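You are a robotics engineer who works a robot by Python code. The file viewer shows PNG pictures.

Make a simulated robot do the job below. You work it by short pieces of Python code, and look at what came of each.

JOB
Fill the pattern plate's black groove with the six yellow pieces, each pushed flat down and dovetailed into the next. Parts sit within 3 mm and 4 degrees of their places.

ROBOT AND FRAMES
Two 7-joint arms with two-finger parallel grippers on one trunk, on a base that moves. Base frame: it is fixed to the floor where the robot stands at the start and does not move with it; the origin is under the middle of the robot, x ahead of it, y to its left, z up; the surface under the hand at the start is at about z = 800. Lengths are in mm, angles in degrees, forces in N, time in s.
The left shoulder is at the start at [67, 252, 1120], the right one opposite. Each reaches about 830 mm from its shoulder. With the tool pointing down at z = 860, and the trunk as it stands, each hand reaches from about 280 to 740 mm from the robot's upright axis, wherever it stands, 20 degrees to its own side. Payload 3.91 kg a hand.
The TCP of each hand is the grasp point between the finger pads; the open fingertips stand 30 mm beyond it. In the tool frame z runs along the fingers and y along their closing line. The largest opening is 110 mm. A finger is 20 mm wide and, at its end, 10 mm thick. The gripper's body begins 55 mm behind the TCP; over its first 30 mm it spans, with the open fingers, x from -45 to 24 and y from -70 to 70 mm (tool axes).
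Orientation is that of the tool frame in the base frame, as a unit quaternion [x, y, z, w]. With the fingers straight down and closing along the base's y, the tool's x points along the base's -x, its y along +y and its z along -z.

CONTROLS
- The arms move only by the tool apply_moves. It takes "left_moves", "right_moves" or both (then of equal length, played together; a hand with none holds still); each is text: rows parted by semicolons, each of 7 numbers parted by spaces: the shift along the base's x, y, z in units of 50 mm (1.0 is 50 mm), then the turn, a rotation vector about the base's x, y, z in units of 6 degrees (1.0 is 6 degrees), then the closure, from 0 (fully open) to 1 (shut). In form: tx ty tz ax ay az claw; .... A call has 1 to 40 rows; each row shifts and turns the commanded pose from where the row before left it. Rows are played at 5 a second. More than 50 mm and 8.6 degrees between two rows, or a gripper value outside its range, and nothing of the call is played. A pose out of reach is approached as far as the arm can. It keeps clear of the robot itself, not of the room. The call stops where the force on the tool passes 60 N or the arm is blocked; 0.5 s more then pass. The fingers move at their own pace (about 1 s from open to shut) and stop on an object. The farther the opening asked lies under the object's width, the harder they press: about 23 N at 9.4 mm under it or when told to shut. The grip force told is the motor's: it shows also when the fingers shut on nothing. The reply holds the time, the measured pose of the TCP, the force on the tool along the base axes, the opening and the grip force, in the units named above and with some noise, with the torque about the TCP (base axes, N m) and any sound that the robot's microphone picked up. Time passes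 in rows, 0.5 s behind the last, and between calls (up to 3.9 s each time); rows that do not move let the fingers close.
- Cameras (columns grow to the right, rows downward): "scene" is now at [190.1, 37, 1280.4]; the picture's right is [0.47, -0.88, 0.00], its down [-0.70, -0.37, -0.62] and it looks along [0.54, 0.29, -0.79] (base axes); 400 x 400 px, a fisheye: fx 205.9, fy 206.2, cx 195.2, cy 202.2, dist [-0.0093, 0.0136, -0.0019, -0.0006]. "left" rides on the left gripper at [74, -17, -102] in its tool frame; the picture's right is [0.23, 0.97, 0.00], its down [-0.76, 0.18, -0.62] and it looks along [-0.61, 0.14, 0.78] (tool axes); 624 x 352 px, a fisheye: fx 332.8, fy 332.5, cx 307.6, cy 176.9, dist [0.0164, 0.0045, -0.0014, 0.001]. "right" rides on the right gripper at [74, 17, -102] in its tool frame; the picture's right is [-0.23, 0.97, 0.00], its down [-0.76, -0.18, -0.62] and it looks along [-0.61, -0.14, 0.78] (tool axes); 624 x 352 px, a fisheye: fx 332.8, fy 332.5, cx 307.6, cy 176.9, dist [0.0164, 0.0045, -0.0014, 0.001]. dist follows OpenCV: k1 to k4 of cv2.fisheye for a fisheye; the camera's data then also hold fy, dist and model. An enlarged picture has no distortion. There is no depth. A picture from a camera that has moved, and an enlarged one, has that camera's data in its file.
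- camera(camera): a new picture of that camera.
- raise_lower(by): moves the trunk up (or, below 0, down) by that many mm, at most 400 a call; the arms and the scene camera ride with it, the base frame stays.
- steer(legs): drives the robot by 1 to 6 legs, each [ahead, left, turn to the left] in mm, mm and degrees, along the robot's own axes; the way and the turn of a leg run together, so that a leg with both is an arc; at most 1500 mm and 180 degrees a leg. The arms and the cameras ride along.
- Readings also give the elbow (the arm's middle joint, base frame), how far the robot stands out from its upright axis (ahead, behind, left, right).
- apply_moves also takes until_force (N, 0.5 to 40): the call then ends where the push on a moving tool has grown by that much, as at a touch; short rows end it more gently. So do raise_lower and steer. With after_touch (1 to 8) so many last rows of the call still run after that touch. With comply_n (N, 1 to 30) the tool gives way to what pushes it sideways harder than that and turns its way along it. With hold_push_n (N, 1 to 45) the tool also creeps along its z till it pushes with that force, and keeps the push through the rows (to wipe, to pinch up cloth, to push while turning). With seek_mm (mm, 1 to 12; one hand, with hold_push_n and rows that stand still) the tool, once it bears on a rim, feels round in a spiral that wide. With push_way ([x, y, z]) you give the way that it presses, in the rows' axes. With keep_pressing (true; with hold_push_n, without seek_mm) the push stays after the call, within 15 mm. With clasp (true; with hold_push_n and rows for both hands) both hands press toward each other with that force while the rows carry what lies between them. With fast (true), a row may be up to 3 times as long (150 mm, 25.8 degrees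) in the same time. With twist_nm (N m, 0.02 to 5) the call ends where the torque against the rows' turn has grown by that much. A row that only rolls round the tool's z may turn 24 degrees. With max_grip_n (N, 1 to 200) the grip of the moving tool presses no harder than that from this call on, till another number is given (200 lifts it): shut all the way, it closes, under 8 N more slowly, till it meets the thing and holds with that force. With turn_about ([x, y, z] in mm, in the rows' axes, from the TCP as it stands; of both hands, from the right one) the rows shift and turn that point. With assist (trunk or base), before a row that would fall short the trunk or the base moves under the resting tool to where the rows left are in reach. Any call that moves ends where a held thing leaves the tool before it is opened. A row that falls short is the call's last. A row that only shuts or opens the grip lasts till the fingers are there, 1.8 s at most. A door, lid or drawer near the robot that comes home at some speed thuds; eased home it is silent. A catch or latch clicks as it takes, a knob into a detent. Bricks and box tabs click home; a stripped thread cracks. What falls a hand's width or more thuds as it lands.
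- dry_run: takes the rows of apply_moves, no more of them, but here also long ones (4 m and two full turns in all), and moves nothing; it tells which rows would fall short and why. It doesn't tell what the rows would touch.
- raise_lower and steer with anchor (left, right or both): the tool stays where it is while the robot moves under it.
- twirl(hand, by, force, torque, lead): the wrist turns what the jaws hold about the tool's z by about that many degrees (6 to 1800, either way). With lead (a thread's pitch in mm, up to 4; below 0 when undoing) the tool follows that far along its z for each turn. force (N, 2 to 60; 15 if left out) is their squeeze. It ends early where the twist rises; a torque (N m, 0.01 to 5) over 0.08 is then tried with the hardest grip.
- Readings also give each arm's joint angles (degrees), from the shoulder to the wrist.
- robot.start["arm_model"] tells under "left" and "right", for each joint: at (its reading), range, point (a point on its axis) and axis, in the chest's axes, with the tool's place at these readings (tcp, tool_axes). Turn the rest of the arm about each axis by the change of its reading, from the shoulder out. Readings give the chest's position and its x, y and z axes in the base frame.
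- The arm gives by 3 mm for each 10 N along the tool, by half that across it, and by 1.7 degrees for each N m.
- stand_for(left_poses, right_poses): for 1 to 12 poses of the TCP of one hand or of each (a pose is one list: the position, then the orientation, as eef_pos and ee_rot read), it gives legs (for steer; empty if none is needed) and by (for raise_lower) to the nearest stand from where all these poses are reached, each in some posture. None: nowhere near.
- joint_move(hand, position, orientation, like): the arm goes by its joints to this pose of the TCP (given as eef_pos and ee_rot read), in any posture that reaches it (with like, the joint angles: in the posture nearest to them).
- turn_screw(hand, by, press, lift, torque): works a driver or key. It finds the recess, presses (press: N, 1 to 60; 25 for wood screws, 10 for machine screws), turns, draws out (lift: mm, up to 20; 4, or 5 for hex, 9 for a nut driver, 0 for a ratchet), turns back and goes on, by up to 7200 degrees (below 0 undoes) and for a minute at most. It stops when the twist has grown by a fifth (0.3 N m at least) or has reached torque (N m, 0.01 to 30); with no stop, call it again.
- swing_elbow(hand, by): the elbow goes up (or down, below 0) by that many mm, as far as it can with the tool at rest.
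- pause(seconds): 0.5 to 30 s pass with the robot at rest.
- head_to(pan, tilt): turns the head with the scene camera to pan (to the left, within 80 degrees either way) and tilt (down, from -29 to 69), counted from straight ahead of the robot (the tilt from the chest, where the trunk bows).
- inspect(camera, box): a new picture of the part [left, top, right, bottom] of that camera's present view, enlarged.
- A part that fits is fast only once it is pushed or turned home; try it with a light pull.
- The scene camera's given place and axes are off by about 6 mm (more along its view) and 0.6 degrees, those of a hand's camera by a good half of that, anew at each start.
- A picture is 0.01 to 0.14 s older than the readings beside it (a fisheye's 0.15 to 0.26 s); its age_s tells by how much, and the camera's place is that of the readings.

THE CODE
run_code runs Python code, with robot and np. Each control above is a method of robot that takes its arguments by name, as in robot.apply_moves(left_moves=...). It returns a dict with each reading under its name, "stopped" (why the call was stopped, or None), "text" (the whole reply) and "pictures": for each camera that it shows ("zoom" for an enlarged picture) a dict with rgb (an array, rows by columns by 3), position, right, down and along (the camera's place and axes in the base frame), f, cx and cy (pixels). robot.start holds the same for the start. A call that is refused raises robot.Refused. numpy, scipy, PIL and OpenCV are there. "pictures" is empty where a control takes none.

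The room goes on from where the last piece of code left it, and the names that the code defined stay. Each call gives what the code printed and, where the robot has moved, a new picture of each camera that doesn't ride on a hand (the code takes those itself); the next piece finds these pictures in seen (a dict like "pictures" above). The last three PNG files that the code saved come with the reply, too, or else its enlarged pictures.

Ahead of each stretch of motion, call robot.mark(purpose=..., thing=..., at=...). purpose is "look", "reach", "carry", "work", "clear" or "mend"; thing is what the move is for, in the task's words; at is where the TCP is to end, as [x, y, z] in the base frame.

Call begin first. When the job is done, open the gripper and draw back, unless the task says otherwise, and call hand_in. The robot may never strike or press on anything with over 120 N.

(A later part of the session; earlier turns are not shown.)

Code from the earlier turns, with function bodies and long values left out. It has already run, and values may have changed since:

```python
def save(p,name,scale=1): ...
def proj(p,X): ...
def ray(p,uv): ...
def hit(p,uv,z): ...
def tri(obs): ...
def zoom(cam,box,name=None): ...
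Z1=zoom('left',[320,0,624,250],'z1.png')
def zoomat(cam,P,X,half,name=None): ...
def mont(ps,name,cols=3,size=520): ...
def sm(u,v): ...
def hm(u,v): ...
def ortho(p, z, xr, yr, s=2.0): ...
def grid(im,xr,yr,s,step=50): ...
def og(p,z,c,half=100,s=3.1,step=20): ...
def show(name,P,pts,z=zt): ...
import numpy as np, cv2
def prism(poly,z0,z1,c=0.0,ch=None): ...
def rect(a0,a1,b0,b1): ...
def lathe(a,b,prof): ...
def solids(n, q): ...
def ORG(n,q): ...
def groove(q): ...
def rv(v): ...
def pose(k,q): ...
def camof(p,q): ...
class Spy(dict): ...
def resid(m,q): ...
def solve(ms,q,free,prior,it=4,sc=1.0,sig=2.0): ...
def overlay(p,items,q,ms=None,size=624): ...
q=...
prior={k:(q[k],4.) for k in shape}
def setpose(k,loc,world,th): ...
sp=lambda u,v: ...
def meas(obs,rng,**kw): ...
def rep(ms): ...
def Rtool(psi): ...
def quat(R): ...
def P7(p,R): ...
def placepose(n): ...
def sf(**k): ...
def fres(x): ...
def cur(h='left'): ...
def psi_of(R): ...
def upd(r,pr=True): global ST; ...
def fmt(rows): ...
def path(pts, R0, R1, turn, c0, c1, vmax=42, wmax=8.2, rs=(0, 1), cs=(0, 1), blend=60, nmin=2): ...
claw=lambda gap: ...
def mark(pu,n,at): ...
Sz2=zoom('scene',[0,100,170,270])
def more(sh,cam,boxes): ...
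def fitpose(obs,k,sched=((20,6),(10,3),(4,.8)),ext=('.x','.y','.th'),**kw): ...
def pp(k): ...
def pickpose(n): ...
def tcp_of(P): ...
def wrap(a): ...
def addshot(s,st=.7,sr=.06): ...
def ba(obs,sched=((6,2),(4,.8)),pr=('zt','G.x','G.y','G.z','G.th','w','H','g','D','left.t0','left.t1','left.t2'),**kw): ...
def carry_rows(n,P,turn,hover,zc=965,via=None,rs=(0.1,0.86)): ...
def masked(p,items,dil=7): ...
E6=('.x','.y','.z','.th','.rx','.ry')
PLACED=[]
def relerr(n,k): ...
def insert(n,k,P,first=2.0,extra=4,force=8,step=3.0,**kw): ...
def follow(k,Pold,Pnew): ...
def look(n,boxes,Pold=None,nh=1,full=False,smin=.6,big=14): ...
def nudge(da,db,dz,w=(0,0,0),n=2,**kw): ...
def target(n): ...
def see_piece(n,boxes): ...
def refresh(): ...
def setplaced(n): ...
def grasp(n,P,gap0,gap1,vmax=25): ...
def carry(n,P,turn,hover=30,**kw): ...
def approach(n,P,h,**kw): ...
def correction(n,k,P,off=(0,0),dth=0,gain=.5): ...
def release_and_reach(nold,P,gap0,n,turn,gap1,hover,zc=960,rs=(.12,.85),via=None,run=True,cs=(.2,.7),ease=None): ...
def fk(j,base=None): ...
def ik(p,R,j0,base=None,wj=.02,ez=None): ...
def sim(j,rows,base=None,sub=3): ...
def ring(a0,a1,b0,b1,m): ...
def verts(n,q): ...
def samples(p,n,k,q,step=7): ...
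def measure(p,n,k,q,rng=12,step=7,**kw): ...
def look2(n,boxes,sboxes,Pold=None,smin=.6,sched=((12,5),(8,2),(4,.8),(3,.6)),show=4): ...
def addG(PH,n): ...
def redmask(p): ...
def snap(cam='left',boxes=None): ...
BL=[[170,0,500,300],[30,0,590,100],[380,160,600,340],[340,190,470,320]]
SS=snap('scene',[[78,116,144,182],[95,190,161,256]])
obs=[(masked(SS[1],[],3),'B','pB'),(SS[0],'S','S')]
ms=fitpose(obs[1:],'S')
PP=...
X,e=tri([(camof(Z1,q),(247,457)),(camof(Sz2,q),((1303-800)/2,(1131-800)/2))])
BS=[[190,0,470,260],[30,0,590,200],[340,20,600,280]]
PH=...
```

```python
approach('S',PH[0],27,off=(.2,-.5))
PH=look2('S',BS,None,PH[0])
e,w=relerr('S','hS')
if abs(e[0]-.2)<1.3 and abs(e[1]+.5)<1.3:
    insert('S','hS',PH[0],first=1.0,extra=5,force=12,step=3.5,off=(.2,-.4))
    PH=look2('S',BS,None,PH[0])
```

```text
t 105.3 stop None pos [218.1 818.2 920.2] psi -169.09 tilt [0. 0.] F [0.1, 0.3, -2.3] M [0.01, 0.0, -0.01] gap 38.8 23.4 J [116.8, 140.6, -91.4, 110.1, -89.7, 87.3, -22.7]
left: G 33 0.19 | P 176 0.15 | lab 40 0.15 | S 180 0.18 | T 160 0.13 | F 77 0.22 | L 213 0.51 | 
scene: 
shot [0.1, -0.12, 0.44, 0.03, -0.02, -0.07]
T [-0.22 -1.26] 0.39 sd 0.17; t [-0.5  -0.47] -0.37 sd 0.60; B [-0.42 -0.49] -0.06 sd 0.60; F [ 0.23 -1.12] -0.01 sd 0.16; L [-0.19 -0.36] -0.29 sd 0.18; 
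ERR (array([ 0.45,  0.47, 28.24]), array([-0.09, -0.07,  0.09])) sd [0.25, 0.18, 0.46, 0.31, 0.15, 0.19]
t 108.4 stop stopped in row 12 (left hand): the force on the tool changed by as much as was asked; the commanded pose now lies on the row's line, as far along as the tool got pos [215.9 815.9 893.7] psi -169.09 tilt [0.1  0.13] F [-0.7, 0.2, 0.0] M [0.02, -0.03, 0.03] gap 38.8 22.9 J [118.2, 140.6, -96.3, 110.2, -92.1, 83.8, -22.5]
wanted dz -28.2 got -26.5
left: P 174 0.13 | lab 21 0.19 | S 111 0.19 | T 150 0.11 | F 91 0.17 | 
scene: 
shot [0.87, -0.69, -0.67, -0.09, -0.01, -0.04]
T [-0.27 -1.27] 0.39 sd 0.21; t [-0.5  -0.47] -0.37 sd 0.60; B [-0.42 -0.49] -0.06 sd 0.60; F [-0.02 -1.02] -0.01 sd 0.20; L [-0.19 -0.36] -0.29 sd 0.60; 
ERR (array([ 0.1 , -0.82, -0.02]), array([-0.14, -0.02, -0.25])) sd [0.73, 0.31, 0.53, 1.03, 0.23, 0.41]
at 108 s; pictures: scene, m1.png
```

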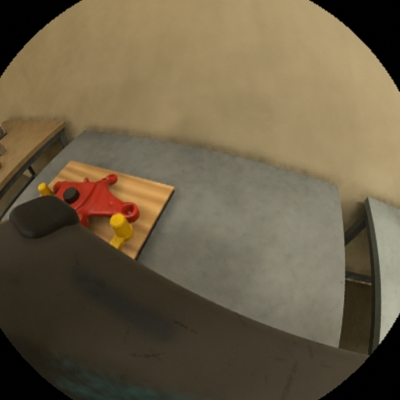

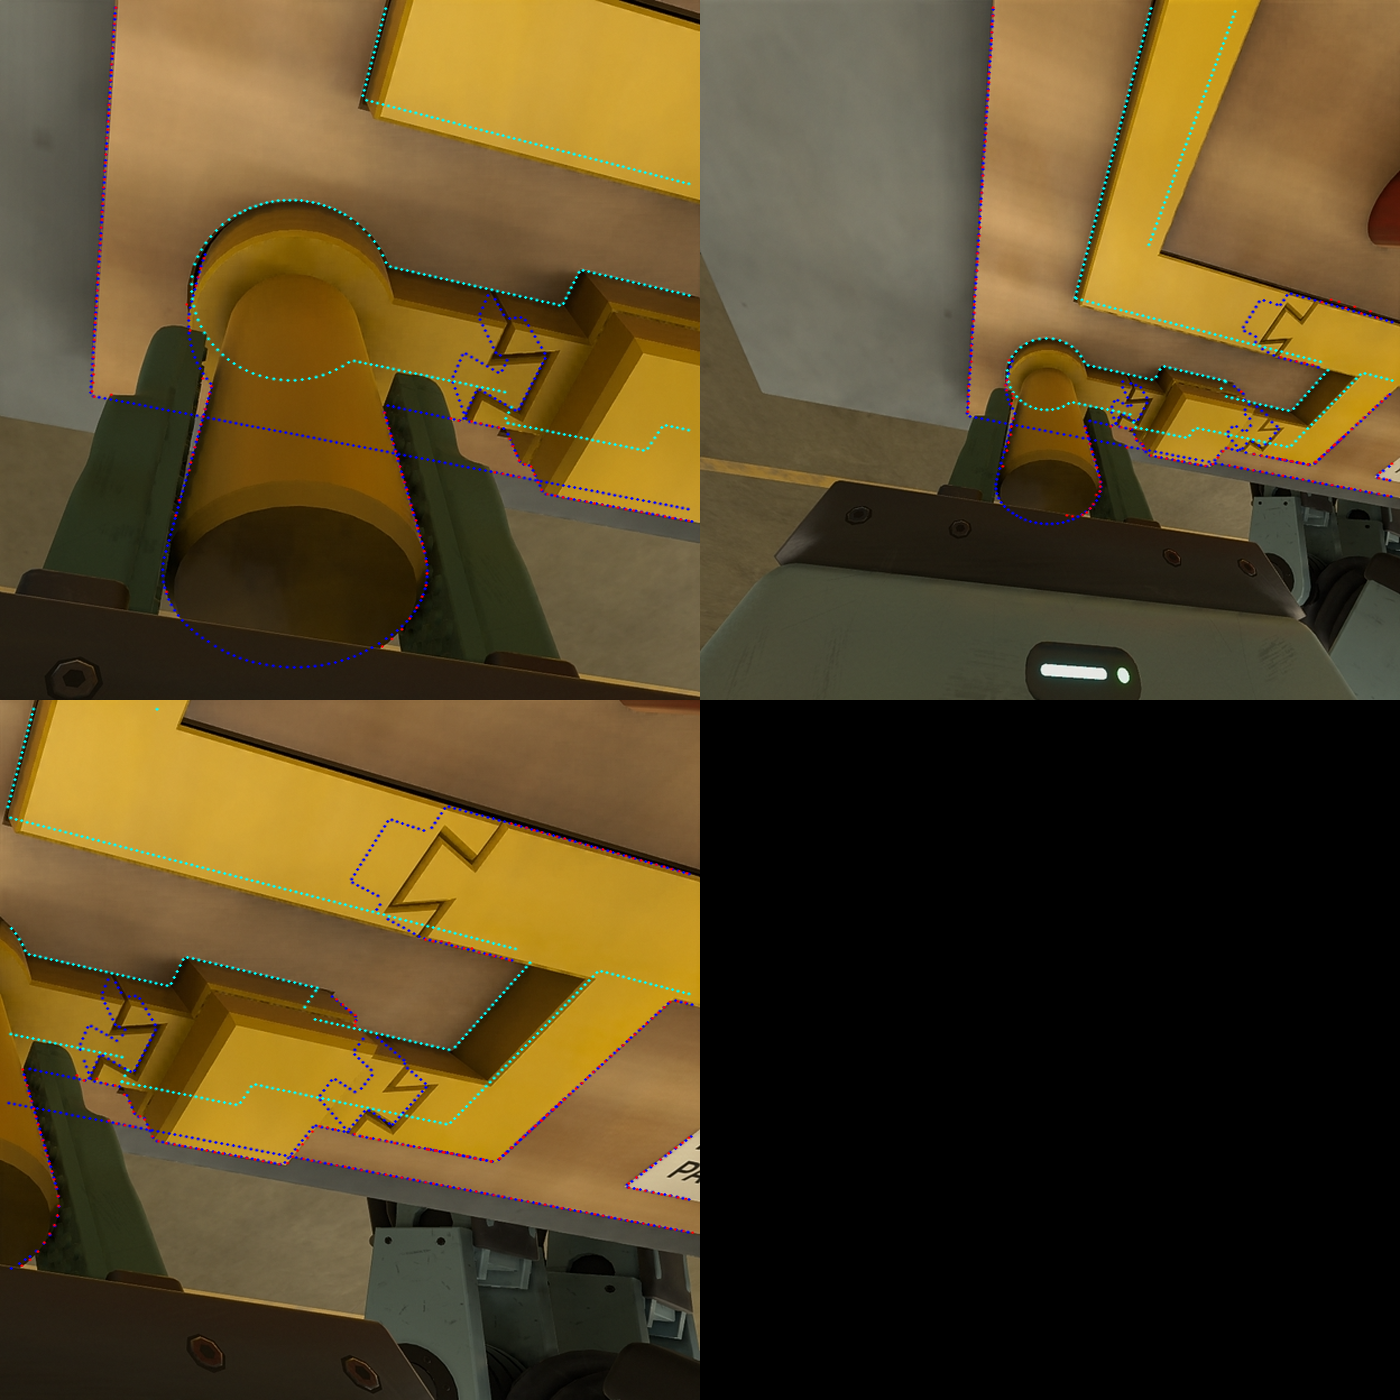

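```python
p,R=tcp_of(PH[0]); end=np.array([370,690,1075.])
rows=[[0,0,0,0,0,0,claw(60)]]+path([p,[p[0],p[1],1030],end],R,R,0,claw(60),0,blend=40,cs=(.05,.7))
d=robot.dry_run(left_moves=fmt(rows))['text']; print(d)
if d.startswith('every'):
    mark('clear','S',end); upd(robot.apply_moves(left_moves=fmt(rows))); setplaced('S')
    PE=look2(None,[[100,0,560,60],[150,0,380,170],[320,0,550,170],[220,60,380,220]],[[30,160,150,280]],show=5)
    mont(PE,'m2.png',2,800)
    # free height and tilt of every piece
    for n,k in PLACED:
        q[k+'.rx']=0;q[k+'.ry']=0; prior[k+'.rx']=(0,2);prior[k+'.ry']=(0,2)
        ms=fitpose([(masked(p,[o for o in PLACED if o[0]!=n],3),n,k) for p in PE],k,((5,2),(4,.8)),E6,smin=.6); print(n,relerr(n,k))
```

```text
every row is in reach
t 111.3 stop None pos [ 369.4  690.9 1072.6] psi -168.98 tilt [-0.03  0.34] F [0.1, -0.1, -0.8] M [0.0, 0.02, -0.01] gap 110.0 0.1 J [93.5, 124.8, -48.9, 124.6, -67.3, 98.3, 14.3]
left: P 291 0.08 | lab 54 0.25 | T 245 0.17 | t 74 0.17 | B 152 0.18 | F 89 0.18 | L 179 0.22 | S 34 0.24 | 
scene: P 24 0.19 | B 15 0.72 | L 11 0.86 | 
shot [-0.64, 0.64, -0.82, 0.05, 0.11, -0.07, -0.42, -0.55, 0.16, 0.04, -0.04, -0.02]
T [-0.37 -0.28] 0.34 sd 0.13; t [-0.35 -0.59] -0.36 sd 0.23; B [-0.02 -0.7 ] -0.06 sd 0.25; F [ 0.02 -0.75] 0.06 sd 0.17; L [-0.29 -0.74] -0.34 sd 0.23; S [-0.17 -1.08] -0.25 sd 0.41; T (array([-1.86, -0.6 , -2.52]), array([0.57, 0.69, 0.14]))
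t (array([0.1 , 0.12, 0.91]), array([ 0.12, -0.15, -0.33]))
B (array([ 0.2 , -0.38,  0.48]), array([-0.13, -0.22,  0.15]))
F (array([ 1.03, -0.75,  1.24]), array([ 0.03, -0.55,  0.06]))
L (array([-0.02, -1.02,  0.89]), array([ 0.21, -0.2 , -0.38]))
S (array([ 0.87, -1.93,  1.95]), array([ 0.1 , -0.08,  0.01]))
at 111 s; pictures: scene, m2.png
```

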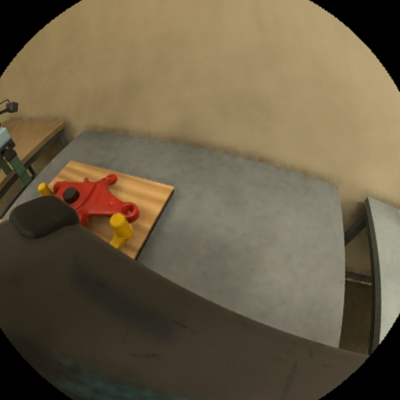

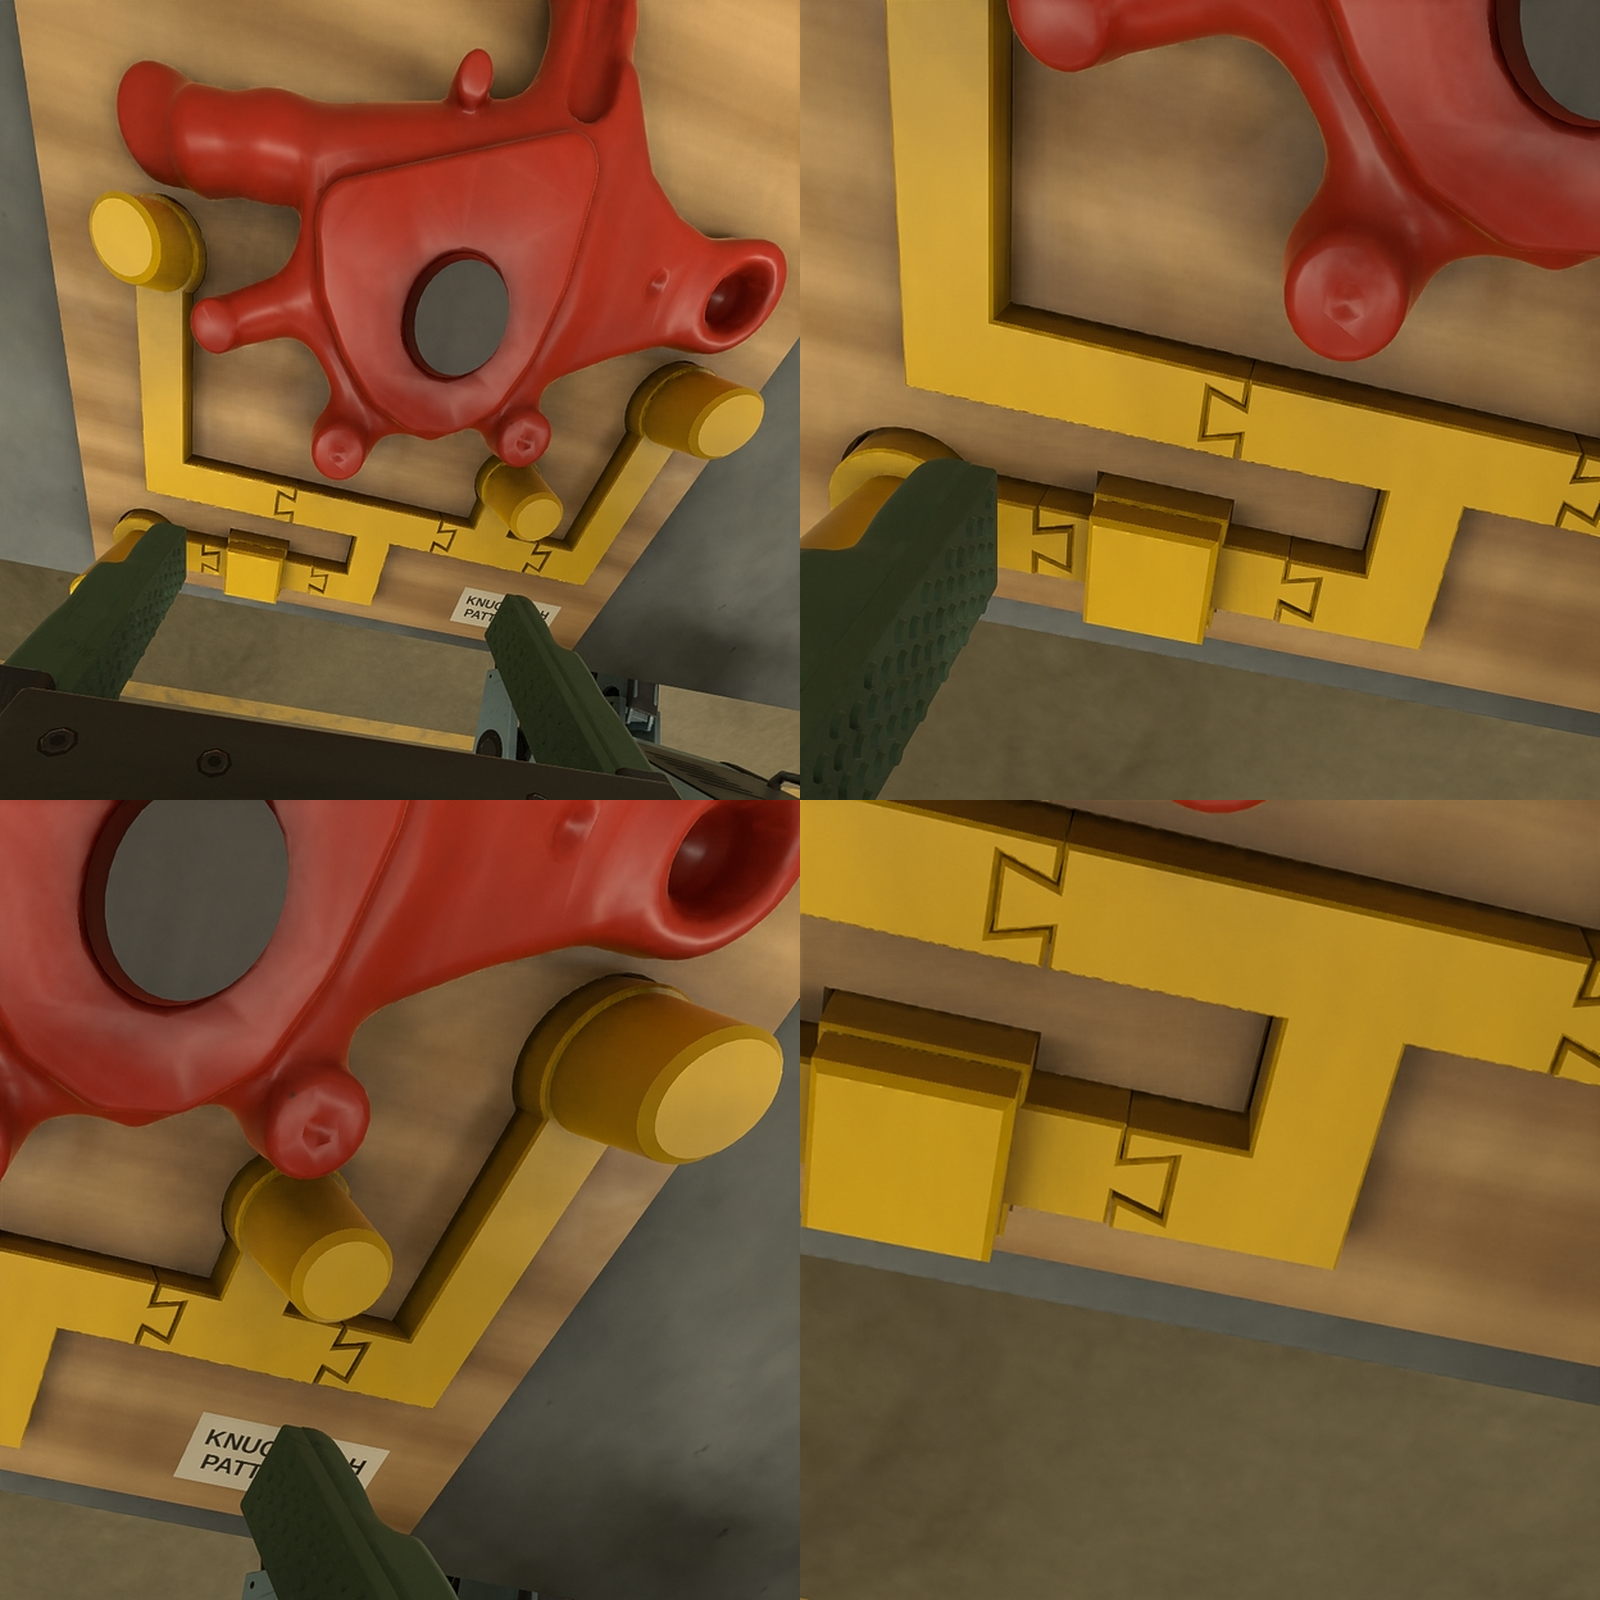

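Request:
hand_in()

```text
Handed in.
```

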